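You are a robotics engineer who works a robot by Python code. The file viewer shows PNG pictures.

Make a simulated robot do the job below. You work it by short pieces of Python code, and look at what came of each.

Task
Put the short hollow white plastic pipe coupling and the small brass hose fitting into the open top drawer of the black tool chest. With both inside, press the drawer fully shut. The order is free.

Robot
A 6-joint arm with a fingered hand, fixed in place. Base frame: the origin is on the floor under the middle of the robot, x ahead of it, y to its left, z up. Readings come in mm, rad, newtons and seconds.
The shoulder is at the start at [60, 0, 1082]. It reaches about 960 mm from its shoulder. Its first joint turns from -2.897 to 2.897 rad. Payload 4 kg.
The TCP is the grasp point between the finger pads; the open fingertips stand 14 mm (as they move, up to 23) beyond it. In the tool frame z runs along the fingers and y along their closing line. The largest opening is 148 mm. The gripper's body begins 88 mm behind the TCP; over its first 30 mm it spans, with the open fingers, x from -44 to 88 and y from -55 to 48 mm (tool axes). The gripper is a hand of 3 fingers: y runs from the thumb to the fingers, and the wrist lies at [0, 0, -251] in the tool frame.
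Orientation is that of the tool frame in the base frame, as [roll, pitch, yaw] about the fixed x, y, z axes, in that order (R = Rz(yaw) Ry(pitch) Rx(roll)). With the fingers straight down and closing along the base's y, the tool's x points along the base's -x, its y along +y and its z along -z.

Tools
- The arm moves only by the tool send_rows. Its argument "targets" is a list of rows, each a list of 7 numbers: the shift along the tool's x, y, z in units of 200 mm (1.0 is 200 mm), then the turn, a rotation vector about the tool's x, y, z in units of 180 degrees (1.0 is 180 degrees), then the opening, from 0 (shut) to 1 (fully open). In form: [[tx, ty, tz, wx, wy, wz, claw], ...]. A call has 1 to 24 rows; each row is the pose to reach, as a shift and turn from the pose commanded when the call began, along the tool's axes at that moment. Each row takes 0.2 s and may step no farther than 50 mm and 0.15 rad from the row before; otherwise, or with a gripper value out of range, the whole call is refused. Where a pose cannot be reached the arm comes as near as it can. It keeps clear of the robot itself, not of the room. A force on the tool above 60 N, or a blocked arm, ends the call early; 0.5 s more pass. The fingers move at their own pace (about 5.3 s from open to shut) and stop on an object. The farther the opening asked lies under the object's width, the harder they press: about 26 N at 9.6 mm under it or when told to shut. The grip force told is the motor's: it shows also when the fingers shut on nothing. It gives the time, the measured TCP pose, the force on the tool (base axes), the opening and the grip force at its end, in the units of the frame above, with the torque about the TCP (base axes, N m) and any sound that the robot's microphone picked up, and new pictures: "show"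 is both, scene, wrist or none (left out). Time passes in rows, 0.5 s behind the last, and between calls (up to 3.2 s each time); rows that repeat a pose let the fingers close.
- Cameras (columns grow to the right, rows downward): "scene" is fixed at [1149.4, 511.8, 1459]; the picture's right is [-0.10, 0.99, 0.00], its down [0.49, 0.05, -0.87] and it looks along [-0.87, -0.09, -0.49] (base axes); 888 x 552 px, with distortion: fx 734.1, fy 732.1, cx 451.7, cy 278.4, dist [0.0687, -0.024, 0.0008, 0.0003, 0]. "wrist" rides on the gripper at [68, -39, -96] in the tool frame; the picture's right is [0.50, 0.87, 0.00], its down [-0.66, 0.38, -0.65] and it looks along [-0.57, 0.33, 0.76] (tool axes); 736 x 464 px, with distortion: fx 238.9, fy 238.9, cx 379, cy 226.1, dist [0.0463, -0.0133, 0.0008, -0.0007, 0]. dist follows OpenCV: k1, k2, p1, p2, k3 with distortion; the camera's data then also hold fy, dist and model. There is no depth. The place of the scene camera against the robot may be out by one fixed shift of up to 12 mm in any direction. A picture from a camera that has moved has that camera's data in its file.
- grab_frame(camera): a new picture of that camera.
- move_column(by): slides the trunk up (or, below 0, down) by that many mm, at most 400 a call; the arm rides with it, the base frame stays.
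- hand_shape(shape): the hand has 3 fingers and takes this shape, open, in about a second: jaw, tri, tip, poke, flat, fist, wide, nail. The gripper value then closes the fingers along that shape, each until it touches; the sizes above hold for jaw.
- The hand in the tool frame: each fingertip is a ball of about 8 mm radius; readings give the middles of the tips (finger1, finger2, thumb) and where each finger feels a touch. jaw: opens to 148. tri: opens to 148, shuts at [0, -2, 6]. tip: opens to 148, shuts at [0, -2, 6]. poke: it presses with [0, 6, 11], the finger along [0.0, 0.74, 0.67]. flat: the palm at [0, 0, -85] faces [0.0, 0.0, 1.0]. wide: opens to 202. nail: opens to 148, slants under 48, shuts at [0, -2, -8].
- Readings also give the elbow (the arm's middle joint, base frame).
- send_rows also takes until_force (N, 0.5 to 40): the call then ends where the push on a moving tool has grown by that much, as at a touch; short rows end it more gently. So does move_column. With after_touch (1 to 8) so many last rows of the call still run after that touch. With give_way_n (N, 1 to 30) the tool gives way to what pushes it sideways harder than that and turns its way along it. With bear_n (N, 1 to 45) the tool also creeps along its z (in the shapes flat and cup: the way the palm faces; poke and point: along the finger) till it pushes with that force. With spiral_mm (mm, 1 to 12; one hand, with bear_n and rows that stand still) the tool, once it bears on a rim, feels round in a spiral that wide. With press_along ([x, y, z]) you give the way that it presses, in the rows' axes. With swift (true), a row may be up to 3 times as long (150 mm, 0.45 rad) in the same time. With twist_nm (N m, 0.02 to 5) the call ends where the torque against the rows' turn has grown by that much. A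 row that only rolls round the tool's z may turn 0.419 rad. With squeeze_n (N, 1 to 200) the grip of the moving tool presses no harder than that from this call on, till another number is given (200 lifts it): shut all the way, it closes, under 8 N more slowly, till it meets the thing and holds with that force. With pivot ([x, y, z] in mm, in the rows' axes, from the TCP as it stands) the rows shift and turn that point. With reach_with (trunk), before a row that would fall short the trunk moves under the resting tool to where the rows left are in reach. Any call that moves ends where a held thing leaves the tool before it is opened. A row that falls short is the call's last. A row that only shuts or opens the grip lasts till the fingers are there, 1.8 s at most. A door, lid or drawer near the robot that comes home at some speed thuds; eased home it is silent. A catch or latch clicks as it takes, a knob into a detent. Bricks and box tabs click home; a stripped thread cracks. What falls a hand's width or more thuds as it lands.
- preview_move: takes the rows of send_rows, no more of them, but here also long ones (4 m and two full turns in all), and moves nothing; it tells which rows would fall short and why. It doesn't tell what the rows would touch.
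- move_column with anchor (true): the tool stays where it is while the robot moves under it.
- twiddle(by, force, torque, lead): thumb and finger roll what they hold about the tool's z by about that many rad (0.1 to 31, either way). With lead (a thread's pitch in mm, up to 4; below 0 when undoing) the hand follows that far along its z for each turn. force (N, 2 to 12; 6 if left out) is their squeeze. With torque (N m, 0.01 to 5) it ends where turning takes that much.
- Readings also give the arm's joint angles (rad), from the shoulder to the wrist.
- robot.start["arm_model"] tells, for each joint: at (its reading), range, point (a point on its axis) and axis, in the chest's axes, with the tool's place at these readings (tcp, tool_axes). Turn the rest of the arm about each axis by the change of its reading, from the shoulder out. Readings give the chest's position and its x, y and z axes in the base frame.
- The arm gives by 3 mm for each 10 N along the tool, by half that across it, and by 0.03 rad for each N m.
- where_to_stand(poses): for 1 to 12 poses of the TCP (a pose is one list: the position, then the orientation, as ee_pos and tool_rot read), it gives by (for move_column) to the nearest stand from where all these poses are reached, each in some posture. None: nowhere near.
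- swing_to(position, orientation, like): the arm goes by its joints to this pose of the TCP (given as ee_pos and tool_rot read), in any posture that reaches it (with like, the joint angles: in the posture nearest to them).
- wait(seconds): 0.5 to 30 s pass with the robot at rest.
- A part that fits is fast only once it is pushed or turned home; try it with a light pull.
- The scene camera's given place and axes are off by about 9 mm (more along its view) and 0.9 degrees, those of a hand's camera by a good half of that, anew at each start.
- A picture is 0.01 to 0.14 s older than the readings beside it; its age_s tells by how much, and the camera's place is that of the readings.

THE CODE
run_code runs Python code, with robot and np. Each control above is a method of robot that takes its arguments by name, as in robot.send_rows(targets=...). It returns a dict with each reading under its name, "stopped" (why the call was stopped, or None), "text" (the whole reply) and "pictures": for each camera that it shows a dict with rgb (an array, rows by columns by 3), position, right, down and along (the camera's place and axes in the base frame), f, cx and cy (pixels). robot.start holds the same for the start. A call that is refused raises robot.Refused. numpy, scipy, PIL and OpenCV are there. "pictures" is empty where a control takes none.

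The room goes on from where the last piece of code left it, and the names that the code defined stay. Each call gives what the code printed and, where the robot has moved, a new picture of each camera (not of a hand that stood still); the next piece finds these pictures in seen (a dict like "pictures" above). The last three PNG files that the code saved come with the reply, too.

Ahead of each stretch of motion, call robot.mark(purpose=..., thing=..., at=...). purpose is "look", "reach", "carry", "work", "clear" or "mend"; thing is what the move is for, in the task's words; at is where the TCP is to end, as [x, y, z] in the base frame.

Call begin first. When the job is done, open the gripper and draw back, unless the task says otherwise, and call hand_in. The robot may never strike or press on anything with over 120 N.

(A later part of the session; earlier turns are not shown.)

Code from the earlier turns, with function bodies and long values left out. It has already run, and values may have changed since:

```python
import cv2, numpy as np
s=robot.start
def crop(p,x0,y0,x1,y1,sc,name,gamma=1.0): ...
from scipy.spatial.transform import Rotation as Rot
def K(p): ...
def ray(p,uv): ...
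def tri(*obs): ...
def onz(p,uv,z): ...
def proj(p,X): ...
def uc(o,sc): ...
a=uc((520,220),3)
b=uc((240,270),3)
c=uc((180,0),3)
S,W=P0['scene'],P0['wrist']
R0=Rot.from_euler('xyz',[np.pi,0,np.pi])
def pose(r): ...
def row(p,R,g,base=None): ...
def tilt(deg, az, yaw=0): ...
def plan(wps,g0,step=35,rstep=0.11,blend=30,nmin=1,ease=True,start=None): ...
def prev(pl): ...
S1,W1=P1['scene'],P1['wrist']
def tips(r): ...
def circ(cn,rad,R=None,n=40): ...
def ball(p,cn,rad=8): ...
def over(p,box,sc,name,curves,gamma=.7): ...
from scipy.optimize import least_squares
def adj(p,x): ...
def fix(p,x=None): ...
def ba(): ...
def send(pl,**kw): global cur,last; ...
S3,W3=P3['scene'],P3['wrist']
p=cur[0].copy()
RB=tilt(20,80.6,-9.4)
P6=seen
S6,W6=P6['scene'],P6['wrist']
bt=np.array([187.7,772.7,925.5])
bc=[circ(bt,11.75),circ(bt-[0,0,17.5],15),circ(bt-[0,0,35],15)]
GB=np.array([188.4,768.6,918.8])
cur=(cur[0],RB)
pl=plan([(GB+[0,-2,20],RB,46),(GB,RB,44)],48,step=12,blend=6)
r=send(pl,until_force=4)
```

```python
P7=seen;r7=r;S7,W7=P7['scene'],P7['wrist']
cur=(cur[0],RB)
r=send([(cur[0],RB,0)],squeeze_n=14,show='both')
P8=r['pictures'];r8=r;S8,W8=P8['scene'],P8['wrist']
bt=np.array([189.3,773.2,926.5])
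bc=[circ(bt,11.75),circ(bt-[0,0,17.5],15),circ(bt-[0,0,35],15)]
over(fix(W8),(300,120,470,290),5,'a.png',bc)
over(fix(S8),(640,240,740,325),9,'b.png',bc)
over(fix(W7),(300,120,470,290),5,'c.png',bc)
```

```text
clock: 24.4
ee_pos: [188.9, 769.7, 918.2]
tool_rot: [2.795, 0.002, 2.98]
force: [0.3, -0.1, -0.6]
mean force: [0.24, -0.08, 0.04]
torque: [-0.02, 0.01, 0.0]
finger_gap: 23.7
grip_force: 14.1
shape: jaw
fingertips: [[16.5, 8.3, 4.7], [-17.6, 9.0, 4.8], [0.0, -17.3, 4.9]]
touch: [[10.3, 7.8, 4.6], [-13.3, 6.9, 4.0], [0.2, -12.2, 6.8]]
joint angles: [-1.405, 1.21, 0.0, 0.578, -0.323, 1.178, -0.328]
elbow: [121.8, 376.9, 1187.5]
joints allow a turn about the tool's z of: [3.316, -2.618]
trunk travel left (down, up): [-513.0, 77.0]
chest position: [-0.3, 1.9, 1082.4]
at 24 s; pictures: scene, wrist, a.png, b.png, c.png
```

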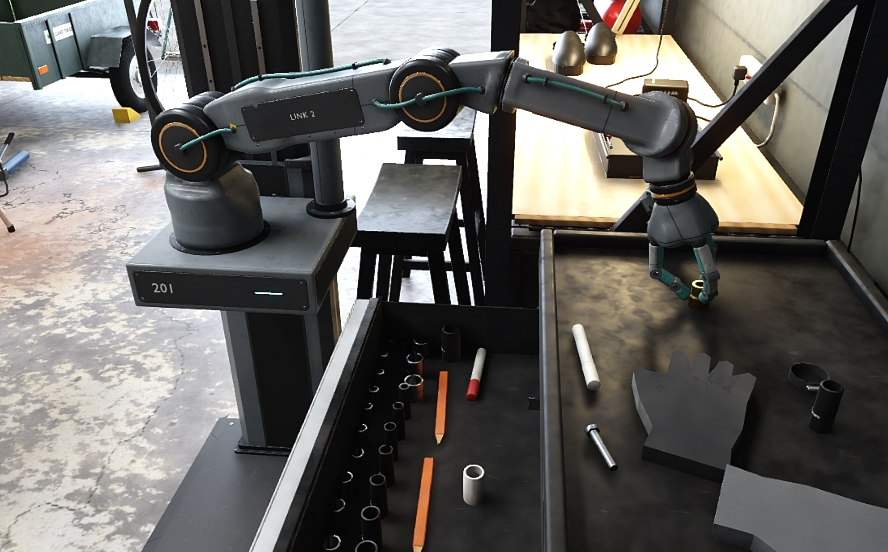

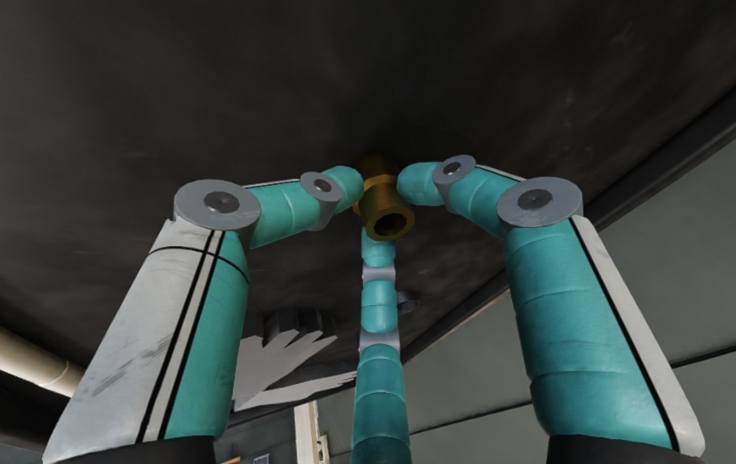

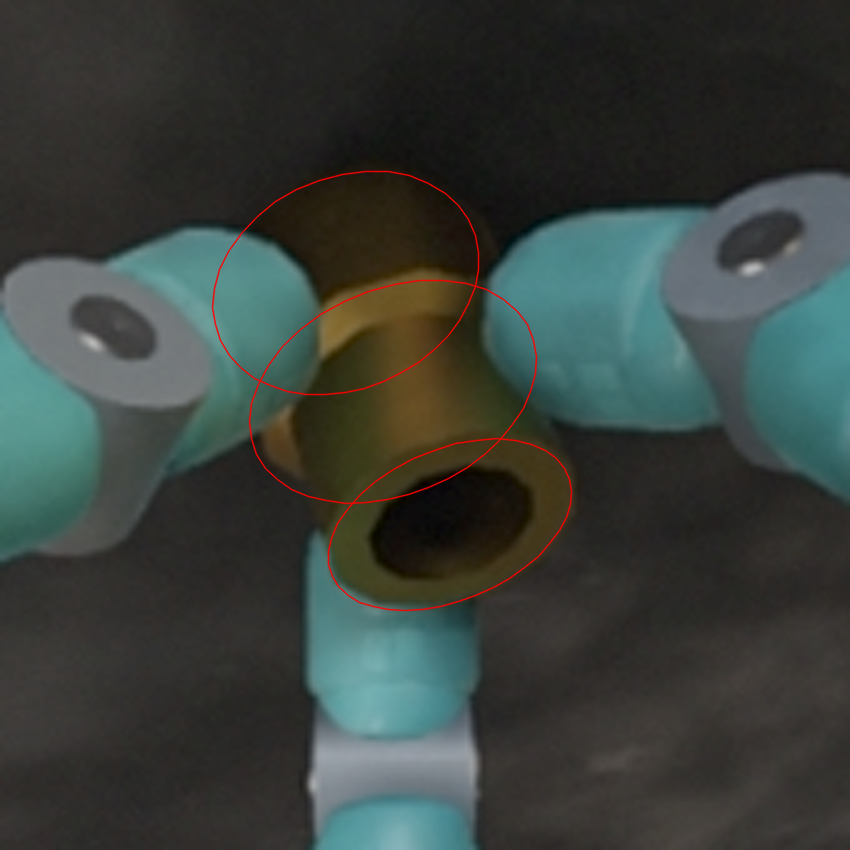

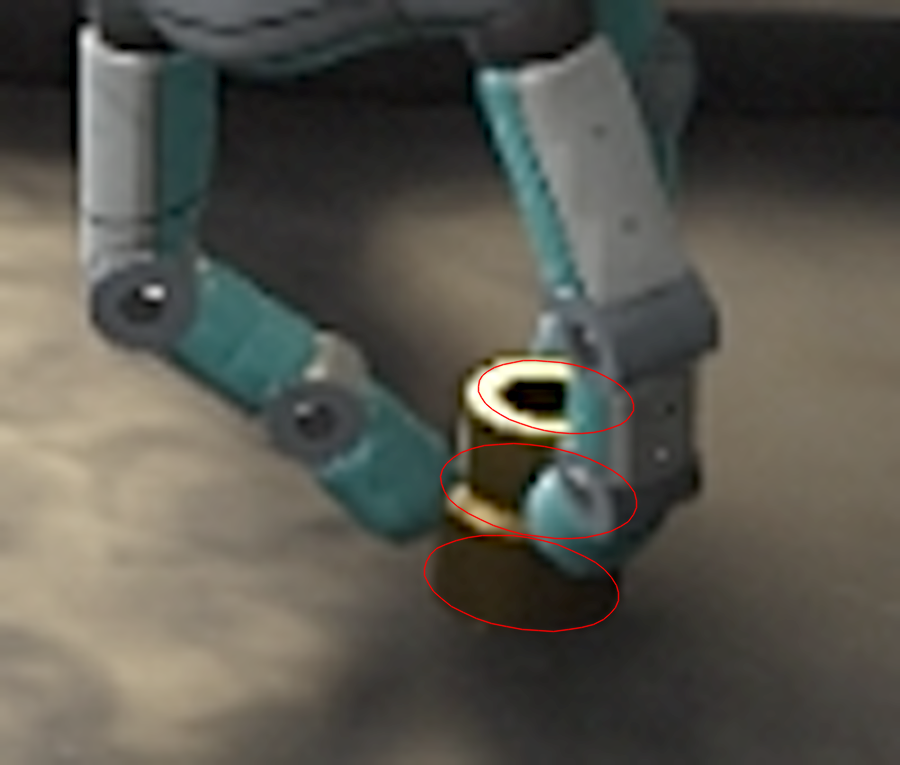

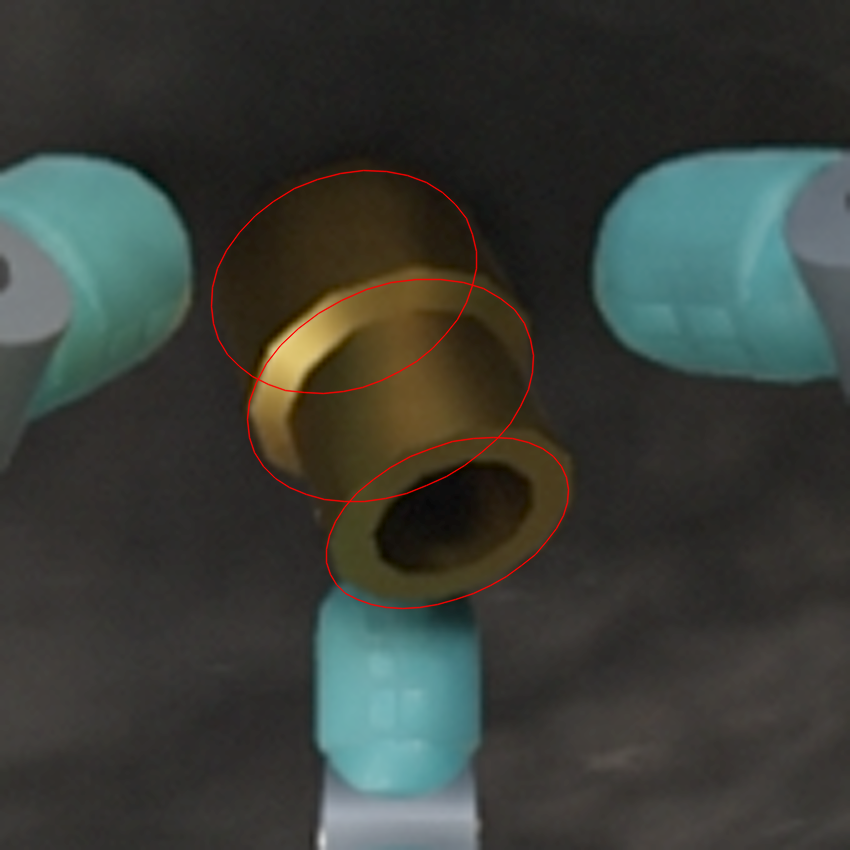

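```python
cur=(cur[0],RB);p=cur[0].copy()
pl=[(p+[0,0,4],RB,0)]+plan([([190,762,980],RB,0),([322,482,980],RB,0),([330,476,900],RB,0),([330,476,763],RB,0)],0,step=32,blend=40,start=(p+[0,0,4],RB))
prev(pl)
for q in pl: print(q[0].round(),end=' ')
robot.mark(purpose='carry',thing='small brass hose fitting',at=[330,476,748])
r=send(pl,show='both')
P9=r['pictures'];r9=r;S9,W9=P9['scene'],P9['wrist']
d=cur[0]-pose(r8)[0]
over(fix(W9),(300,120,470,290),5,'a.png',[x+d for x in bc],.5)
over(fix(S9),(420,370,530,470),9,'b.png',[x+d for x in bc],.5)
```

```text
22 every row is in reach
fingertips at the last pose, as now bent (base frame): [[317.0, 489.0, 760.0], [349.0, 483.0, 760.0], [328.0, 462.0, 752.0]]
[189. 770. 922.] [189. 768. 932.] [190. 765. 953.] [195. 752. 971.] [205. 730. 980.] [218. 703. 980.] [231. 675. 980.] [244. 647. 980.] [257. 619. 980.] [270. 592. 980.] [283. 564. 980.] [297. 536. 980.] [309. 509. 979.] [319. 490. 969.] [325. 480. 947.] [328. 478. 917.] [329. 476. 887.] [330. 476. 856.] [330. 476. 825.] [330. 476. 795.] [330. 476. 773.] [330. 476. 763.] clock: 29.3
ee_pos: [330.2, 474.9, 763.1]
tool_rot: [2.795, 0.002, 2.98]
force: [0.2, -1.1, -0.1]
torque: [0.0, 0.03, 0.0]
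finger_gap: 23.7
grip_force: 14.2
shape: jaw
fingertips: [[15.9, 10.3, 5.1], [-17.4, 9.8, 5.2], [0.0, -17.3, 4.9]]
touch: [[11.0, 9.4, 6.4], [-12.8, 8.3, 5.3], [0.2, -12.5, 7.5]]
joint angles: [-0.988, 0.932, 0.0, 1.908, 1.66, 0.162, -2.142]
elbow: [245.8, 282.4, 1287.7]
joints allow a turn about the tool's z of: [5.236, -0.873]
trunk travel left (down, up): [-513.0, 77.0]
chest position: [0.2, 1.4, 1082.4]
at 29 s; pictures: scene, wrist, a.png, b.png
```

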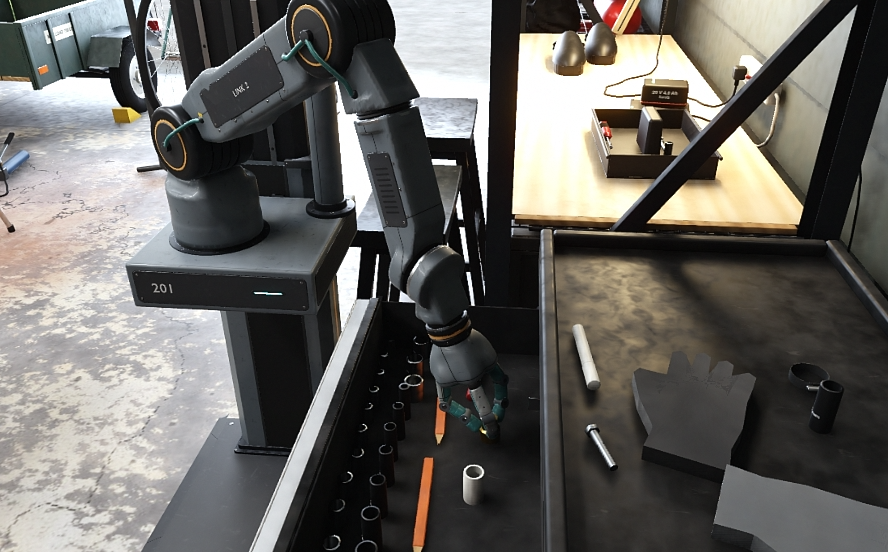

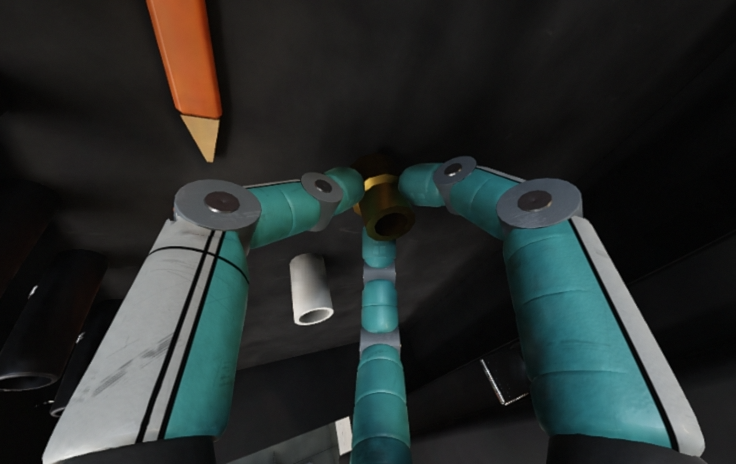

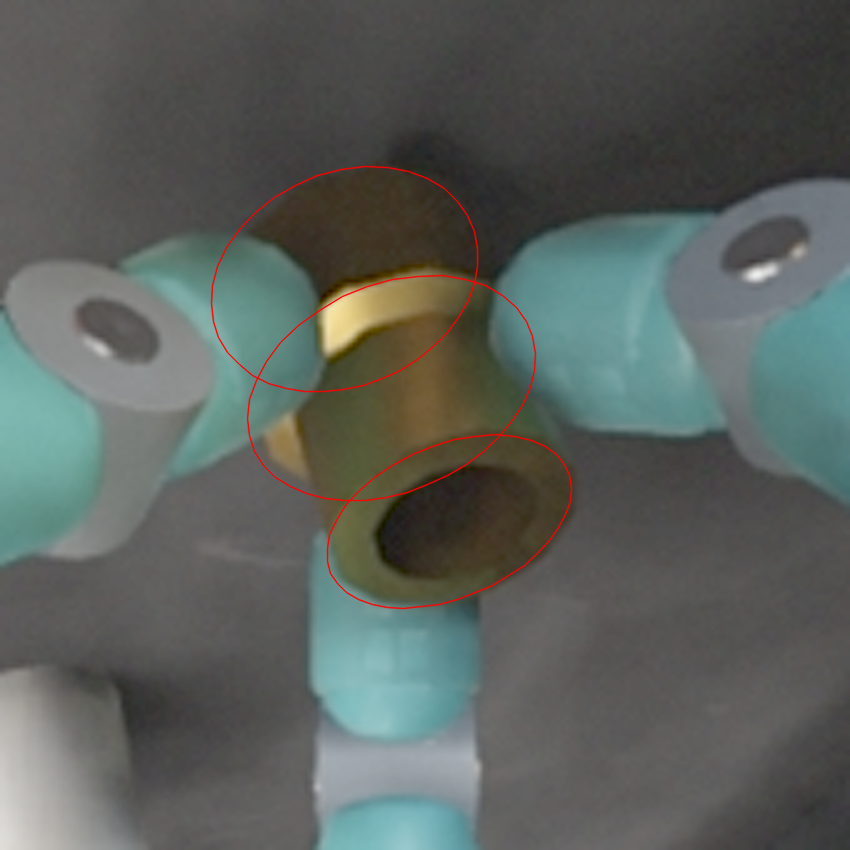

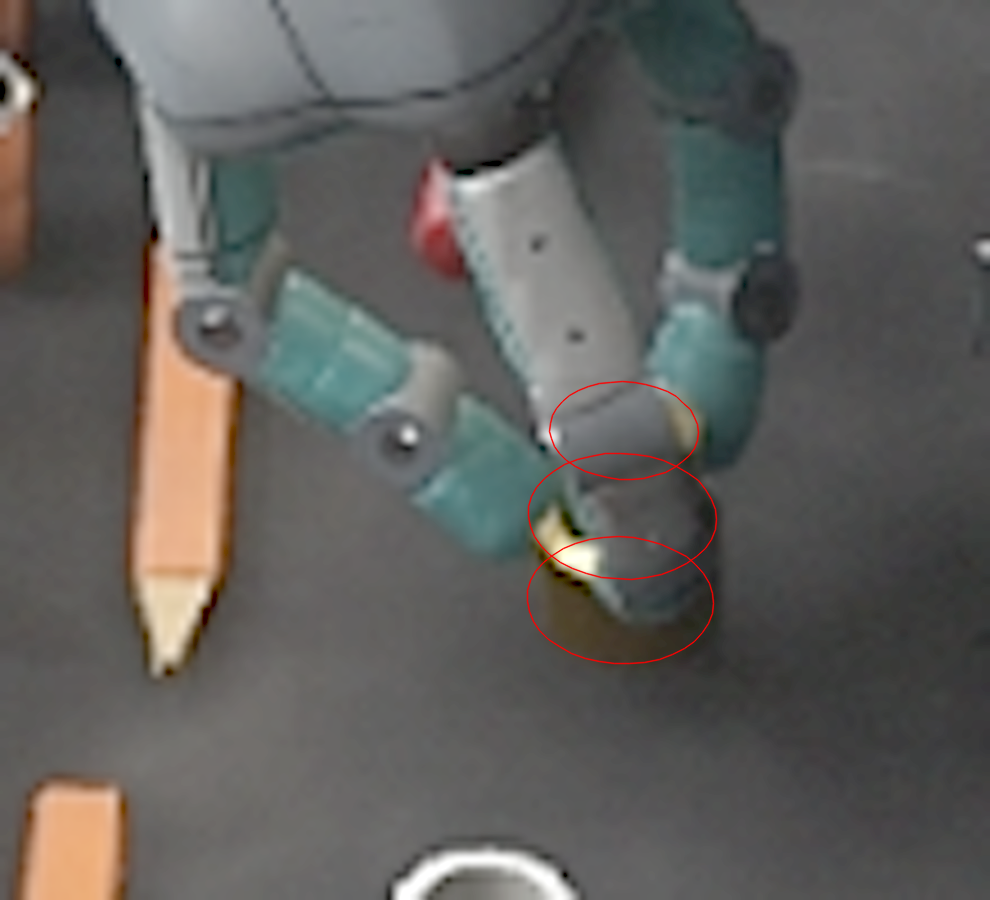

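```python
cur=(cur[0],RB);p=cur[0].copy()
pl=[(p-[0,0,d],RB,0) for d in np.r_[4,8,np.arange(10.5,25,2.2)]]
r=send(pl,until_force=2.5)
```

```text
clock: 31.2
ee_pos: [330.9, 476.4, 747.7]
tool_rot: [2.795, 0.002, 2.98]
force: [-0.5, -0.5, 0.0]
torque: [-0.03, 0.02, 0.02]
finger_gap: 23.9
grip_force: 13.7
shape: jaw
fingertips: [[15.9, 10.7, 5.5], [-17.2, 10.8, 4.9], [-0.6, -16.4, 3.9]]
touch: [[11.1, 8.3, 4.8], [-13.2, 9.2, 4.7], [-0.1, -10.7, 6.2]]
joint angles: [-0.99, 0.969, 0.0, 1.894, 1.817, 0.168, -2.304]
elbow: [245.9, 291.0, 1272.2]
joints allow a turn about the tool's z of: [5.411, -0.698]
trunk travel left (down, up): [-513.0, 77.0]
chest position: [0.1, 1.4, 1082.3]
stopped in row 7: the force on the tool changed by as much as was asked; the commanded pose now lies on the row's line, as far along as the tool got
at 31 s; pictures: scene, wrist
```

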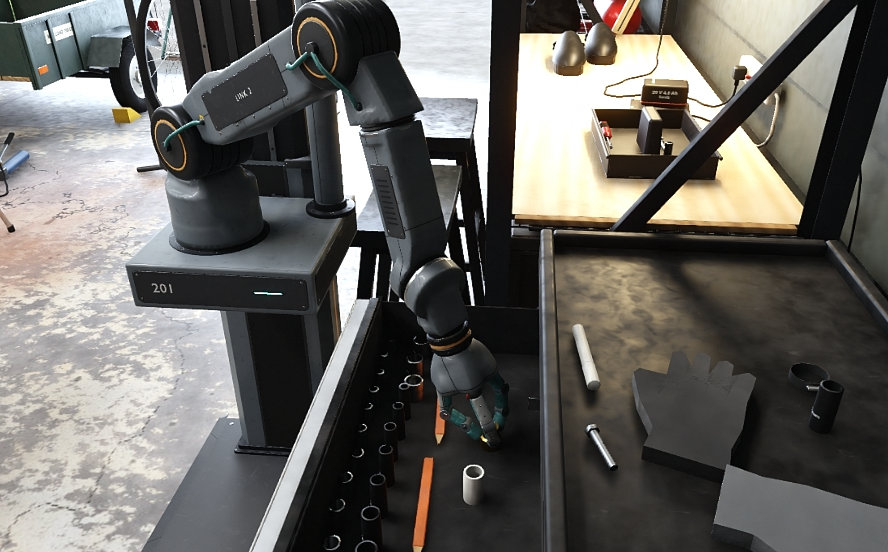

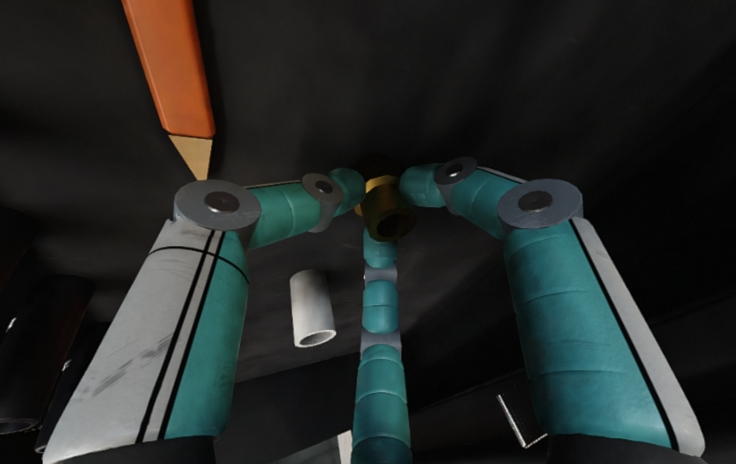

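```python
P10=seen;r10=r
am=s['arm_model']
def fk(q):
    Rm=np.eye(3);t=np.zeros(3);jp=[]
    for i in range(7):
        ax=np.array(am['axis'][i]);pt=np.array(am['point'][i]);jp.append(Rm@pt+t)
        if i==2: continue
        Ri=Rot.from_rotvec(ax*(q[i]-am['at'][i])).as_matrix()
        t=Rm@(pt-Ri@pt)+t;Rm=Rm@Ri
    o=np.array([0,1,1082])
    return Rm@np.array(am['tcp'])+t+o,Rot.from_matrix(Rm@np.array(am['tool_axes']).T),np.array(jp)+o
print(fk(r['joint angles'])[0],fk(r['joint angles'])[1].as_euler('xyz'))
def ik(p,R,q0):
    def f(q):
        a_,b_,_=fk(q);return np.r_[(a_-p)/300,(b_*R.inv()).as_rotvec(),1e-3*(q-q0)]
    o=least_squares(f,q0);return o.x,np.abs(o.fun[:6]).max()
def sim(pl,q):
    q=np.array(q)
    for p_,R_,g in pl:
        q,e=ik(p_,R_,q);print(np.round(p_),round(g),q.round(2),round(e,3))
    return q
Sf,Wf,W1f=fix(S),fix(W),fix(W1)
for z in (805,812,819):
    print(z,[onz(Sf,uv,z) for uv in (b(351,88),b(2,840),b(388,90),b(84,840))],'\n  ',[onz(Wf,uv,z) for uv in (c(152,86),c(56,815),c(208,118),c(87,820))])
RP=tilt(52,90)
p=cur[0].copy()
pl=plan([(p+[0,-8,55],RB,44),([335,440,875],tilt(23,82,-8),36),([372,190,875],tilt(50,90),0),([378,185,805],RP,0)],44,step=32,blend=35)
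q=sim(pl,r['joint angles'])
q=sim([(np.array([378,y,803]),RP,0) for y in range(200,560,40)],q)
prev(pl)
crop(W,180,10,300,290,4,'a.png',.6);crop(W1,0,150,160,330,5,'b.png',.5);crop(W,360,50,440,150,9,'c.png',.5)
```

```text
[330.26235605 474.49374582 748.79468508] [2.79221698e+00 3.52528042e-04 2.98310624e+00]
805 [array([ 81. , 233.6, 805. ]), array([613.9, 223.7, 805. ]), array([ 81.3, 255.3, 805. ]), array([611.4, 253.4, 805. ])] 
   [array([101.9, 232.7, 805. ]), array([717.5, 234.9, 805. ]), array([100.9, 256.9, 805. ]), array([712. , 260.3, 805. ])]
812 [array([ 92.4, 236.6, 812. ]), array([619.6, 226.9, 812. ]), array([ 92.7, 258.1, 812. ]), array([617.1, 256.2, 812. ])] 
   [array([100.1, 235.4, 812. ]), array([705.8, 237.6, 812. ]), array([ 99. , 259.2, 812. ]), array([700.4, 262.6, 812. ])]
819 [array([103.8, 239.6, 819. ]), array([625.3, 230. , 819. ]), array([104. , 260.9, 819. ]), array([622.8, 259. , 819. ])] 
   [array([ 98.2, 238.1, 819. ]), array([694.1, 240.3, 819. ]), array([ 97.2, 261.6, 819. ]), array([688.7, 264.9, 819. ])]
[331. 475. 758.] 44 [-0.99  0.95 -0.    1.9   1.7   0.16 -2.18] 0.0
[331. 472. 779.] 44 [-0.99  0.9   0.    1.92  1.51  0.16 -1.99] 0.0
[332. 465. 808.] 43 [-0.97  0.82 -0.    1.96  1.32  0.17 -1.81] 0.0
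[333. 455. 836.] 40 [-0.96  0.75 -0.    2.01  1.22  0.2  -1.75] 0.0
[335. 441. 860.] 37 [-0.92  0.68 -0.    2.06  1.27  0.22 -1.85] 0.0
[338. 420. 873.] 33 [-0.87  0.63 -0.    2.14  1.52  0.27 -2.18] 0.0
[342. 391. 875.] 29 [-0.79  0.61 -0.    2.23  1.78  0.36 -2.58] 0.0
[347. 361. 875.] 25 [-0.7   0.6  -0.    2.32  1.88  0.48 -2.86] 0.0
[351. 331. 875.] 20 [-0.59  0.61 -0.    2.38  1.87  0.61 -3.04] 0.0
[356. 301. 875.] 16 [-0.47  0.62 -0.    2.44  1.81  0.72 -3.19] 0.0
[360. 271. 875.] 12 [-0.35  0.64 -0.    2.47  1.71  0.82 -3.3 ] 0.0
[364. 241. 875.] 7 [-0.22  0.67 -0.    2.48  1.58  0.91 -3.39] 0.0
[369. 213. 873.] 3 [-0.09  0.71 -0.    2.48  1.45  0.97 -3.46] 0.0
[372. 194. 861.] 0 [-0.01  0.77 -0.    2.45  1.38  1.02 -3.53] 0.0
[375. 187. 836.] 0 [ 0.02  0.87 -0.    2.42  1.38  1.05 -3.61] 0.0
[377. 186. 815.] 0 [ 0.03  0.94 -0.    2.39  1.4   1.06 -3.67] 0.0
[378. 185. 805.] 0 [ 0.04  0.97 -0.    2.38  1.41  1.07 -3.69] 0.0
[378 200 803] 0 [-0.01  0.98 -0.    2.38  1.45  1.08 -3.7 ] 0.0
[378 240 803] 0 [-0.13  0.98 -0.    2.37  1.55  1.11 -3.69] 0.0
[378 280 803] 0 [-0.26  0.98 -0.    2.34  1.64  1.13 -3.66] 0.0
[378 320 803] 0 [-0.37  0.97 -0.    2.3   1.73  1.13 -3.6 ] 0.0
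[378 360 803] 0 [-0.47  0.98 -0.    2.25  1.8   1.11 -3.54] 0.0
[378 400 803] 0 [-0.57  0.98 -0.    2.19  1.87  1.08 -3.46] 0.0
[378 440 803] 0 [-0.65  0.99 -0.    2.11  1.92  1.03 -3.37] 0.0
[378 480 803] 0 [-0.73  1.   -0.    2.02  1.96  0.97 -3.28] 0.0
[378 520 803] 0 [-0.79  1.02 -0.    1.92  1.99  0.9  -3.18] 0.0
17 would fall short: row 10, 11, 12, 13, 14, 15, 16, 17 (row 10: joint 6 at its end (1 is at the shoulder); short by 31.0 mm and 0.07 rad; another posture of the arm reaches the last pose; with reach_with the robot looks for a place from which the rows are in reach)
fingertips at the last pose, as now bent (base frame): [[362.0, 195.0, 809.0], [395.0, 195.0, 809.0], [378.0, 178.0, 788.0]]
at 31 s; pictures: scene, wrist, a.png, b.png, c.png
```

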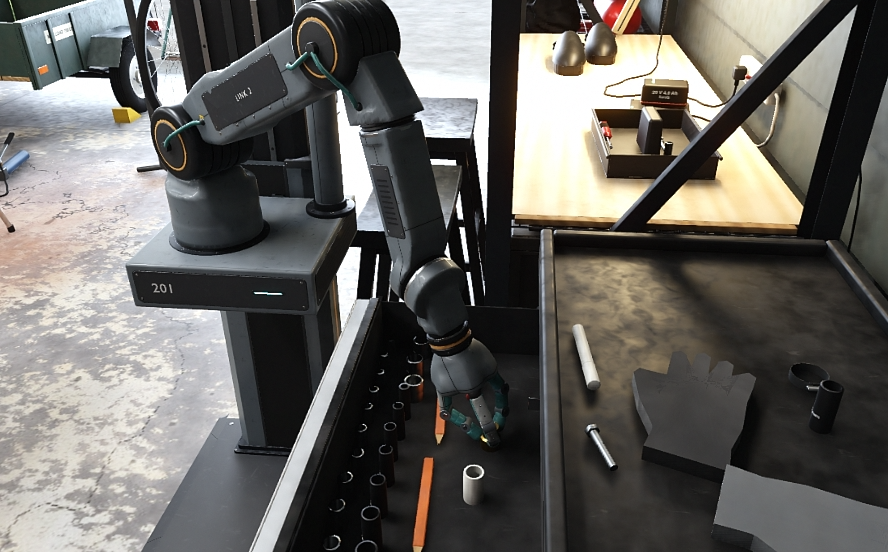

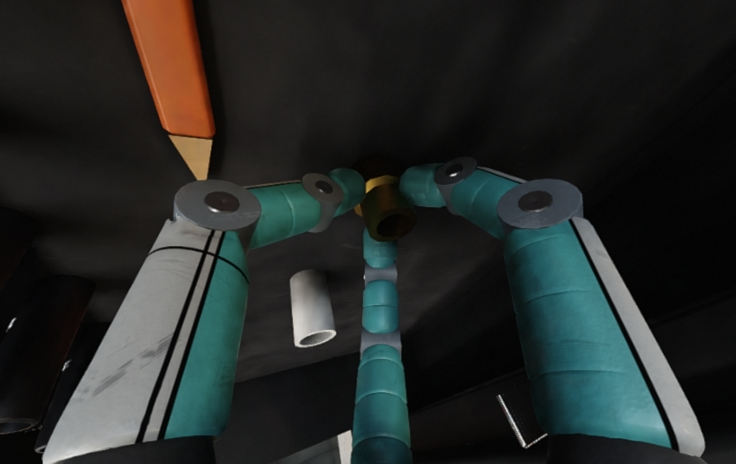

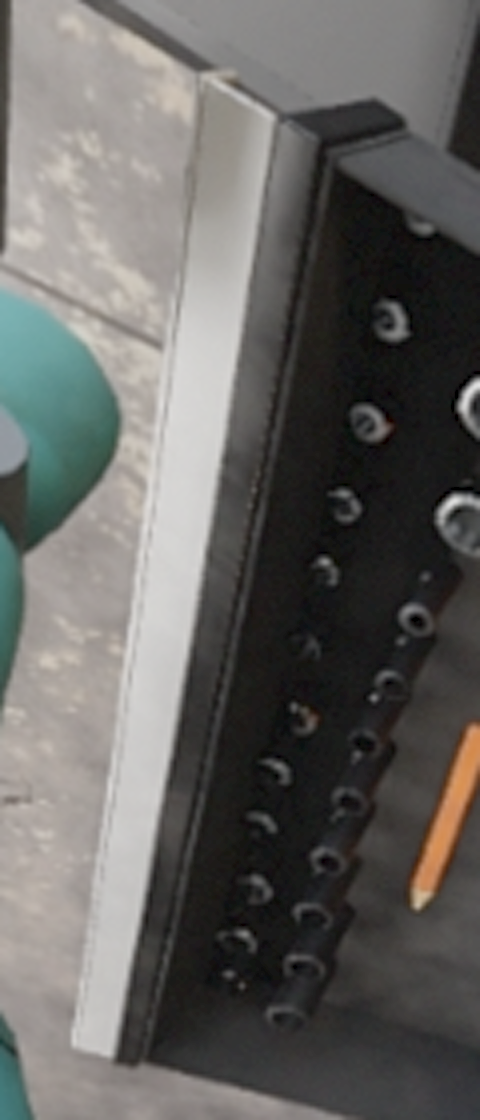

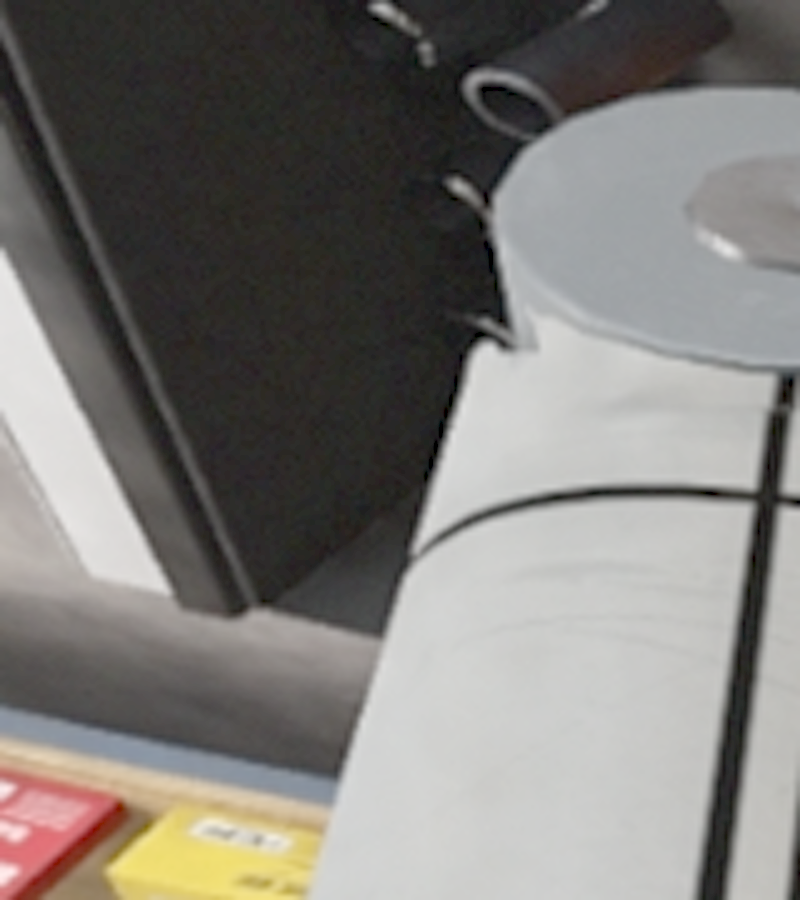

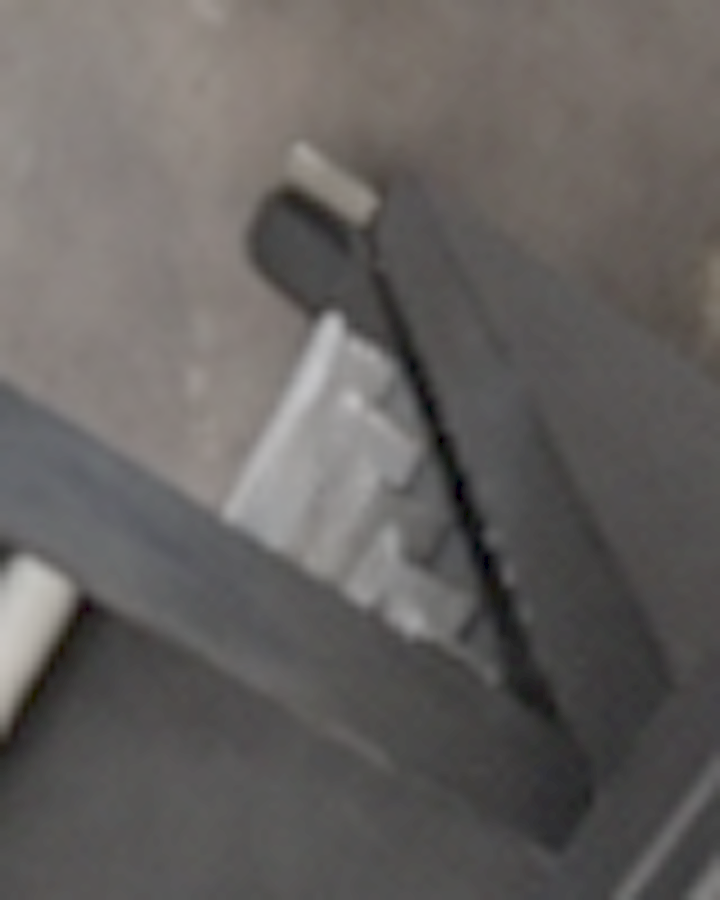

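```python
roll=lambda R,d:R*Rot.from_euler('z',d,degrees=True)
RP=roll(tilt(60,90),60)
cur=(cur[0],RB);p=cur[0].copy()
wp=[(p+[0,-8,60],RB,44),([345,440,875],roll(tilt(24,82,-8),8),36),([450,190,875],roll(tilt(58,90),58),0),([455,185,808],RP,0)]
pl=plan(wp,44,step=32,rstep=.12,blend=35)
q=sim(pl,r['joint angles'])
pp=[(np.array([455,y,803]),RP,0) for y in range(200,580,40)]
q=sim(pp,q)
prev(pl);prev(pl[::2]+pp)
print(tri((fix(S),b(872,400)),(fix(W),c(497,730))),tri((fix(W9),(481.5,360)),(fix(P10['wrist']),(498.5,396)),(fix(S),b(865,412))))
```

```text
[331. 475. 758.] 44 [-0.99  0.95 -0.    1.9   1.71  0.16 -2.19] 0.0
[331. 472. 780.] 44 [-0.99  0.89 -0.    1.92  1.5   0.16 -1.97] 0.0
[333. 465. 810.] 44 [-0.97  0.82 -0.    1.96  1.29  0.18 -1.77] 0.0
[337. 455. 839.] 40 [-0.94  0.75 -0.    2.    1.22  0.21 -1.7 ] 0.0
[345. 440. 862.] 37 [-0.9   0.68 -0.    2.05  1.29  0.25 -1.78] 0.0
[354. 418. 874.] 33 [-0.82  0.65 -0.    2.11  1.45  0.33 -1.97] 0.0
[366. 390. 875.] 29 [-0.72  0.64 -0.    2.17  1.56  0.45 -2.17] 0.0
[378. 361. 875.] 25 [-0.6   0.65 -0.    2.22  1.58  0.57 -2.28] 0.0
[391. 332. 875.] 20 [-0.48  0.67 -0.    2.25  1.54  0.7  -2.34] 0.0
[403. 303. 875.] 16 [-0.37  0.69  0.    2.26  1.47  0.81 -2.37] 0.0
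[415. 274. 875.] 12 [-0.25  0.73  0.    2.26  1.39  0.92 -2.38] 0.0
[427. 245. 875.] 8 [-0.14  0.77  0.    2.25  1.29  1.02 -2.38] 0.0
[439. 216. 874.] 4 [-0.03  0.81  0.    2.22  1.2   1.12 -2.36] 0.0
[448. 196. 864.] 0 [ 0.04  0.87  0.    2.18  1.15  1.18 -2.36] 0.0
[453. 187. 840.] 0 [ 0.07  0.95  0.    2.14  1.14  1.21 -2.39] 0.0
[454. 186. 818.] 0 [ 0.08  1.02  0.    2.11  1.15  1.22 -2.42] 0.0
[455. 185. 808.] 0 [ 0.08  1.05  0.    2.09  1.15  1.23 -2.44] 0.0
[455 200 803] 0 [ 0.04  1.06  0.    2.09  1.2   1.23 -2.45] 0.0
[455 240 803] 0 [-0.06  1.06  0.    2.09  1.3   1.23 -2.45] 0.0
[455 280 803] 0 [-0.16  1.06  0.    2.08  1.39  1.23 -2.43] 0.0
[455 320 803] 0 [-0.26  1.07  0.    2.05  1.47  1.22 -2.4 ] 0.0
[455 360 803] 0 [-0.35  1.07  0.    2.01  1.55  1.2  -2.36] 0.0
[455 400 803] 0 [-0.43  1.08  0.    1.95  1.62  1.18 -2.3 ] 0.0
[455 440 803] 0 [-0.51  1.09  0.    1.89  1.68  1.14 -2.23] 0.0
[455 480 803] 0 [-0.59  1.11  0.    1.81  1.74  1.09 -2.16] 0.0
[455 520 803] 0 [-0.66  1.13  0.    1.72  1.78  1.04 -2.07] 0.0
[455 560 803] 0 [-0.72  1.16  0.    1.61  1.8   0.97 -1.97] 0.0
17 every row is in reach
fingertips at the last pose, as now bent (base frame): [[457.0, 199.0, 821.0], [473.0, 185.0, 797.0], [442.0, 184.0, 798.0]]
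19 every row is in reach
fingertips at the last pose, as now bent (base frame): [[456.0, 574.0, 817.0], [473.0, 560.0, 792.0], [441.0, 560.0, 794.0]]
(array([375.9, 535.4, 838.6]), [0.6, 0.6]) (array([372.1, 531.9, 827.9]), [0.6, 0.7, 0.4])
at 31 s; pictures: scene, wrist
```

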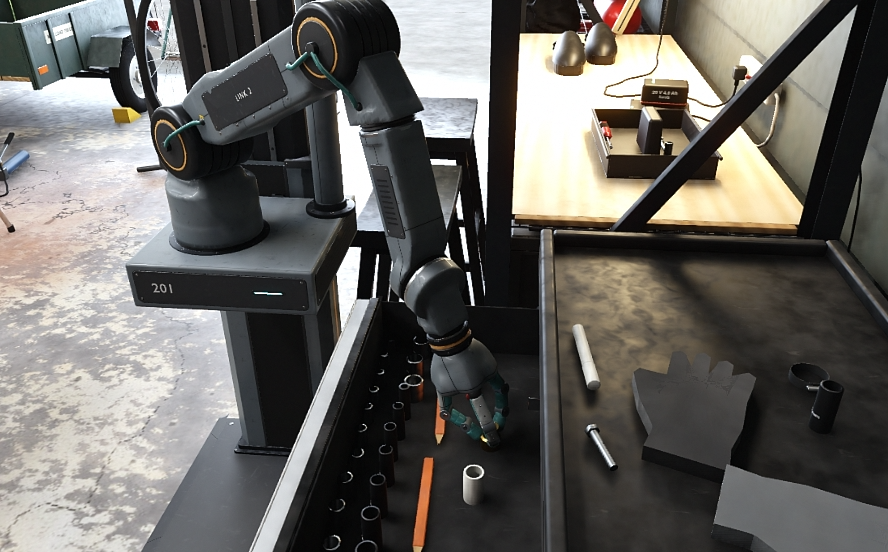

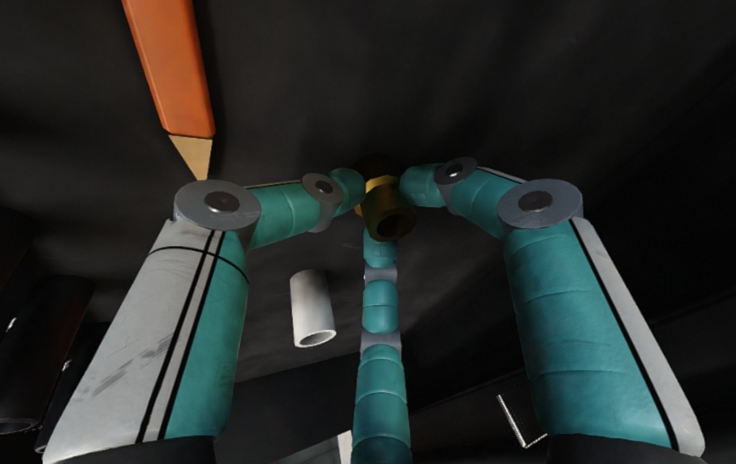

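```python
robot.mark(purpose='clear',thing='small brass hose fitting',at=p.tolist())
r=send([(p,RB,45)])
assert r['finger_gap']>41
cur=(cur[0],RB)
wp[0]=(p+[0,-8,60],RB,45);wp[-1]=([455,192,803],RP,0)
pl=plan(wp,45,step=32,rstep=.12,blend=35)
robot.mark(purpose='reach',thing='top drawer',at=[455,192,803])
r=send(pl)
```

```text
clock: 32.5
ee_pos: [331.2, 476.6, 747.9]
tool_rot: [2.792, 0.001, 2.98]
force: [-0.5, -0.1, 0.3]
mean force: [-0.24, 0.09, 0.22]
torque: [-0.03, 0.03, -0.03]
finger_gap: 45.2
grip_force: 0.1
shape: jaw
fingertips: [[26.0, 16.1, 5.7], [-25.0, 15.0, 5.7], [-0.4, -29.4, 5.9]]
joint angles: [-0.988, 0.969, 0.0, 1.894, 1.819, 0.168, -2.304]
elbow: [245.9, 291.0, 1272.2]
joints allow a turn about the tool's z of: [5.411, -0.698]
trunk travel left (down, up): [-513.0, 77.0]
chest position: [0.2, 1.4, 1082.4]
clock: 37.1
ee_pos: [456.2, 190.8, 801.1]
tool_rot: [2.427, -0.844, 2.433]
force: [0.2, 0.4, -0.2]
torque: [0.02, 0.03, -0.04]
finger_gap: 0.3
grip_force: 2.5
shape: jaw
fingertips: [[7.3, 4.4, 5.6], [-5.6, 4.5, 7.3], [0.1, -7.2, 7.0]]
joint angles: [0.066, 1.063, 0.0, 2.08, 1.162, 1.23, -2.44]
elbow: [418.2, -22.5, 1240.3]
joints allow a turn about the tool's z of: [5.411, -0.524]
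trunk travel left (down, up): [-513.0, 77.0]
chest position: [0.2, -1.0, 1081.3]
at 37 s; pictures: scene, wrist
```

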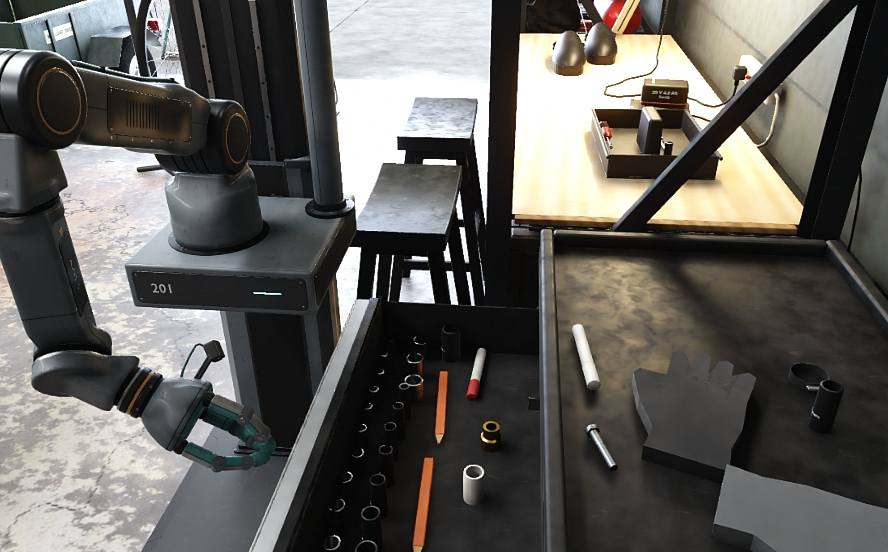

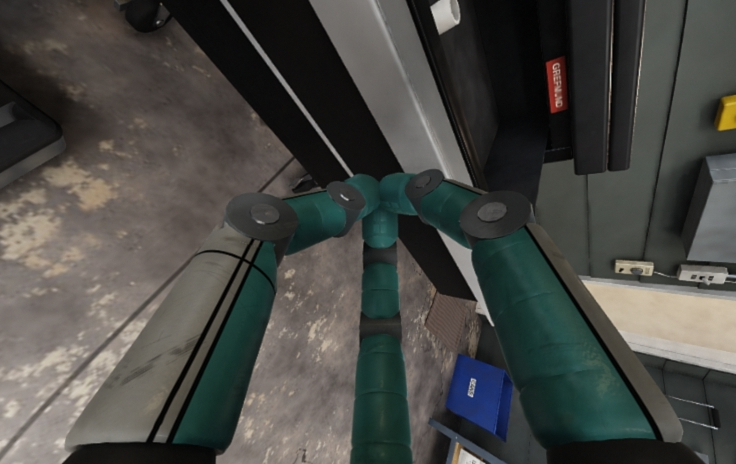

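```python
P11=seen;r11=r;S11,W11=fix(P11['scene']),fix(P11['wrist'])
def ony(p,uv,y):
    o,d=ray(p,uv);return (o+d*(y-o[1])/d[1]).round(1)
def onx(p,uv,x):
    o,d=ray(p,uv);return (o+d*(x-o[0])/d[0]).round(1)
xl=lambda y,z:np.array([[x,y,z] for x in np.linspace(370,700,30)])
over(W11,(150,0,660,340),3,'a.png',[xl(236,815),xl(236,795),xl(260,815),xl(260,720)],.55)
crop(W11,150,0,660,340,3,'b.png',.45)
print(W11['position'])
for uv in [(308,0),(355,88),(395,160),(345,0),(385,85),(420,160),(375,0),(402,0)]: print(uv,ony(W11,uv,236),onz(W11,uv,815))
for uv in [(222,0),(350,172),(163,0),(295,158)]: print(uv,ony(W11,uv,260))
print(tips(r))
over(S11,(180,380,360,520),6,'c.png',[ball(S11,t) for t in tips(r)]+[xl(236,815)])
```

```text
[399.13224209 130.66788476 876.34951177]
(308, 0) [381.3 236.  789.1] [386.6 204.8 815. ]
(355, 88) [416.3 236.  788.3] [411.1 204.1 815. ]
(395, 160) [459.6 236.  788.3] [441.3 204.  815. ]
(345, 0) [389.2 236.  804.8] [390.6 221.  815. ]
(385, 85) [421.1 236.  804.6] [417.9 220.8 815. ]
(420, 160) [463.2 236.  804. ] [453.5 220.  815. ]
(375, 0) [395.1 236.  816.2] [395.  238.1 815. ]
(402, 0) [399.9 236.  825.6] [400.1 258.1 815. ]
(222, 0) [349.5 260.  714. ]
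(350, 172) [475.2 260.  717.2]
(163, 0) [324.5 260.  664.4]
(295, 158) [447.8 260.  661.2]
[[456.30387382 199.92145209 805.66051773]
 [462.89492689 195.83906378 795.21053567]
 [449.91806393 195.06278926 794.52611934]]
at 37 s; pictures: a.png, b.png, c.png
```

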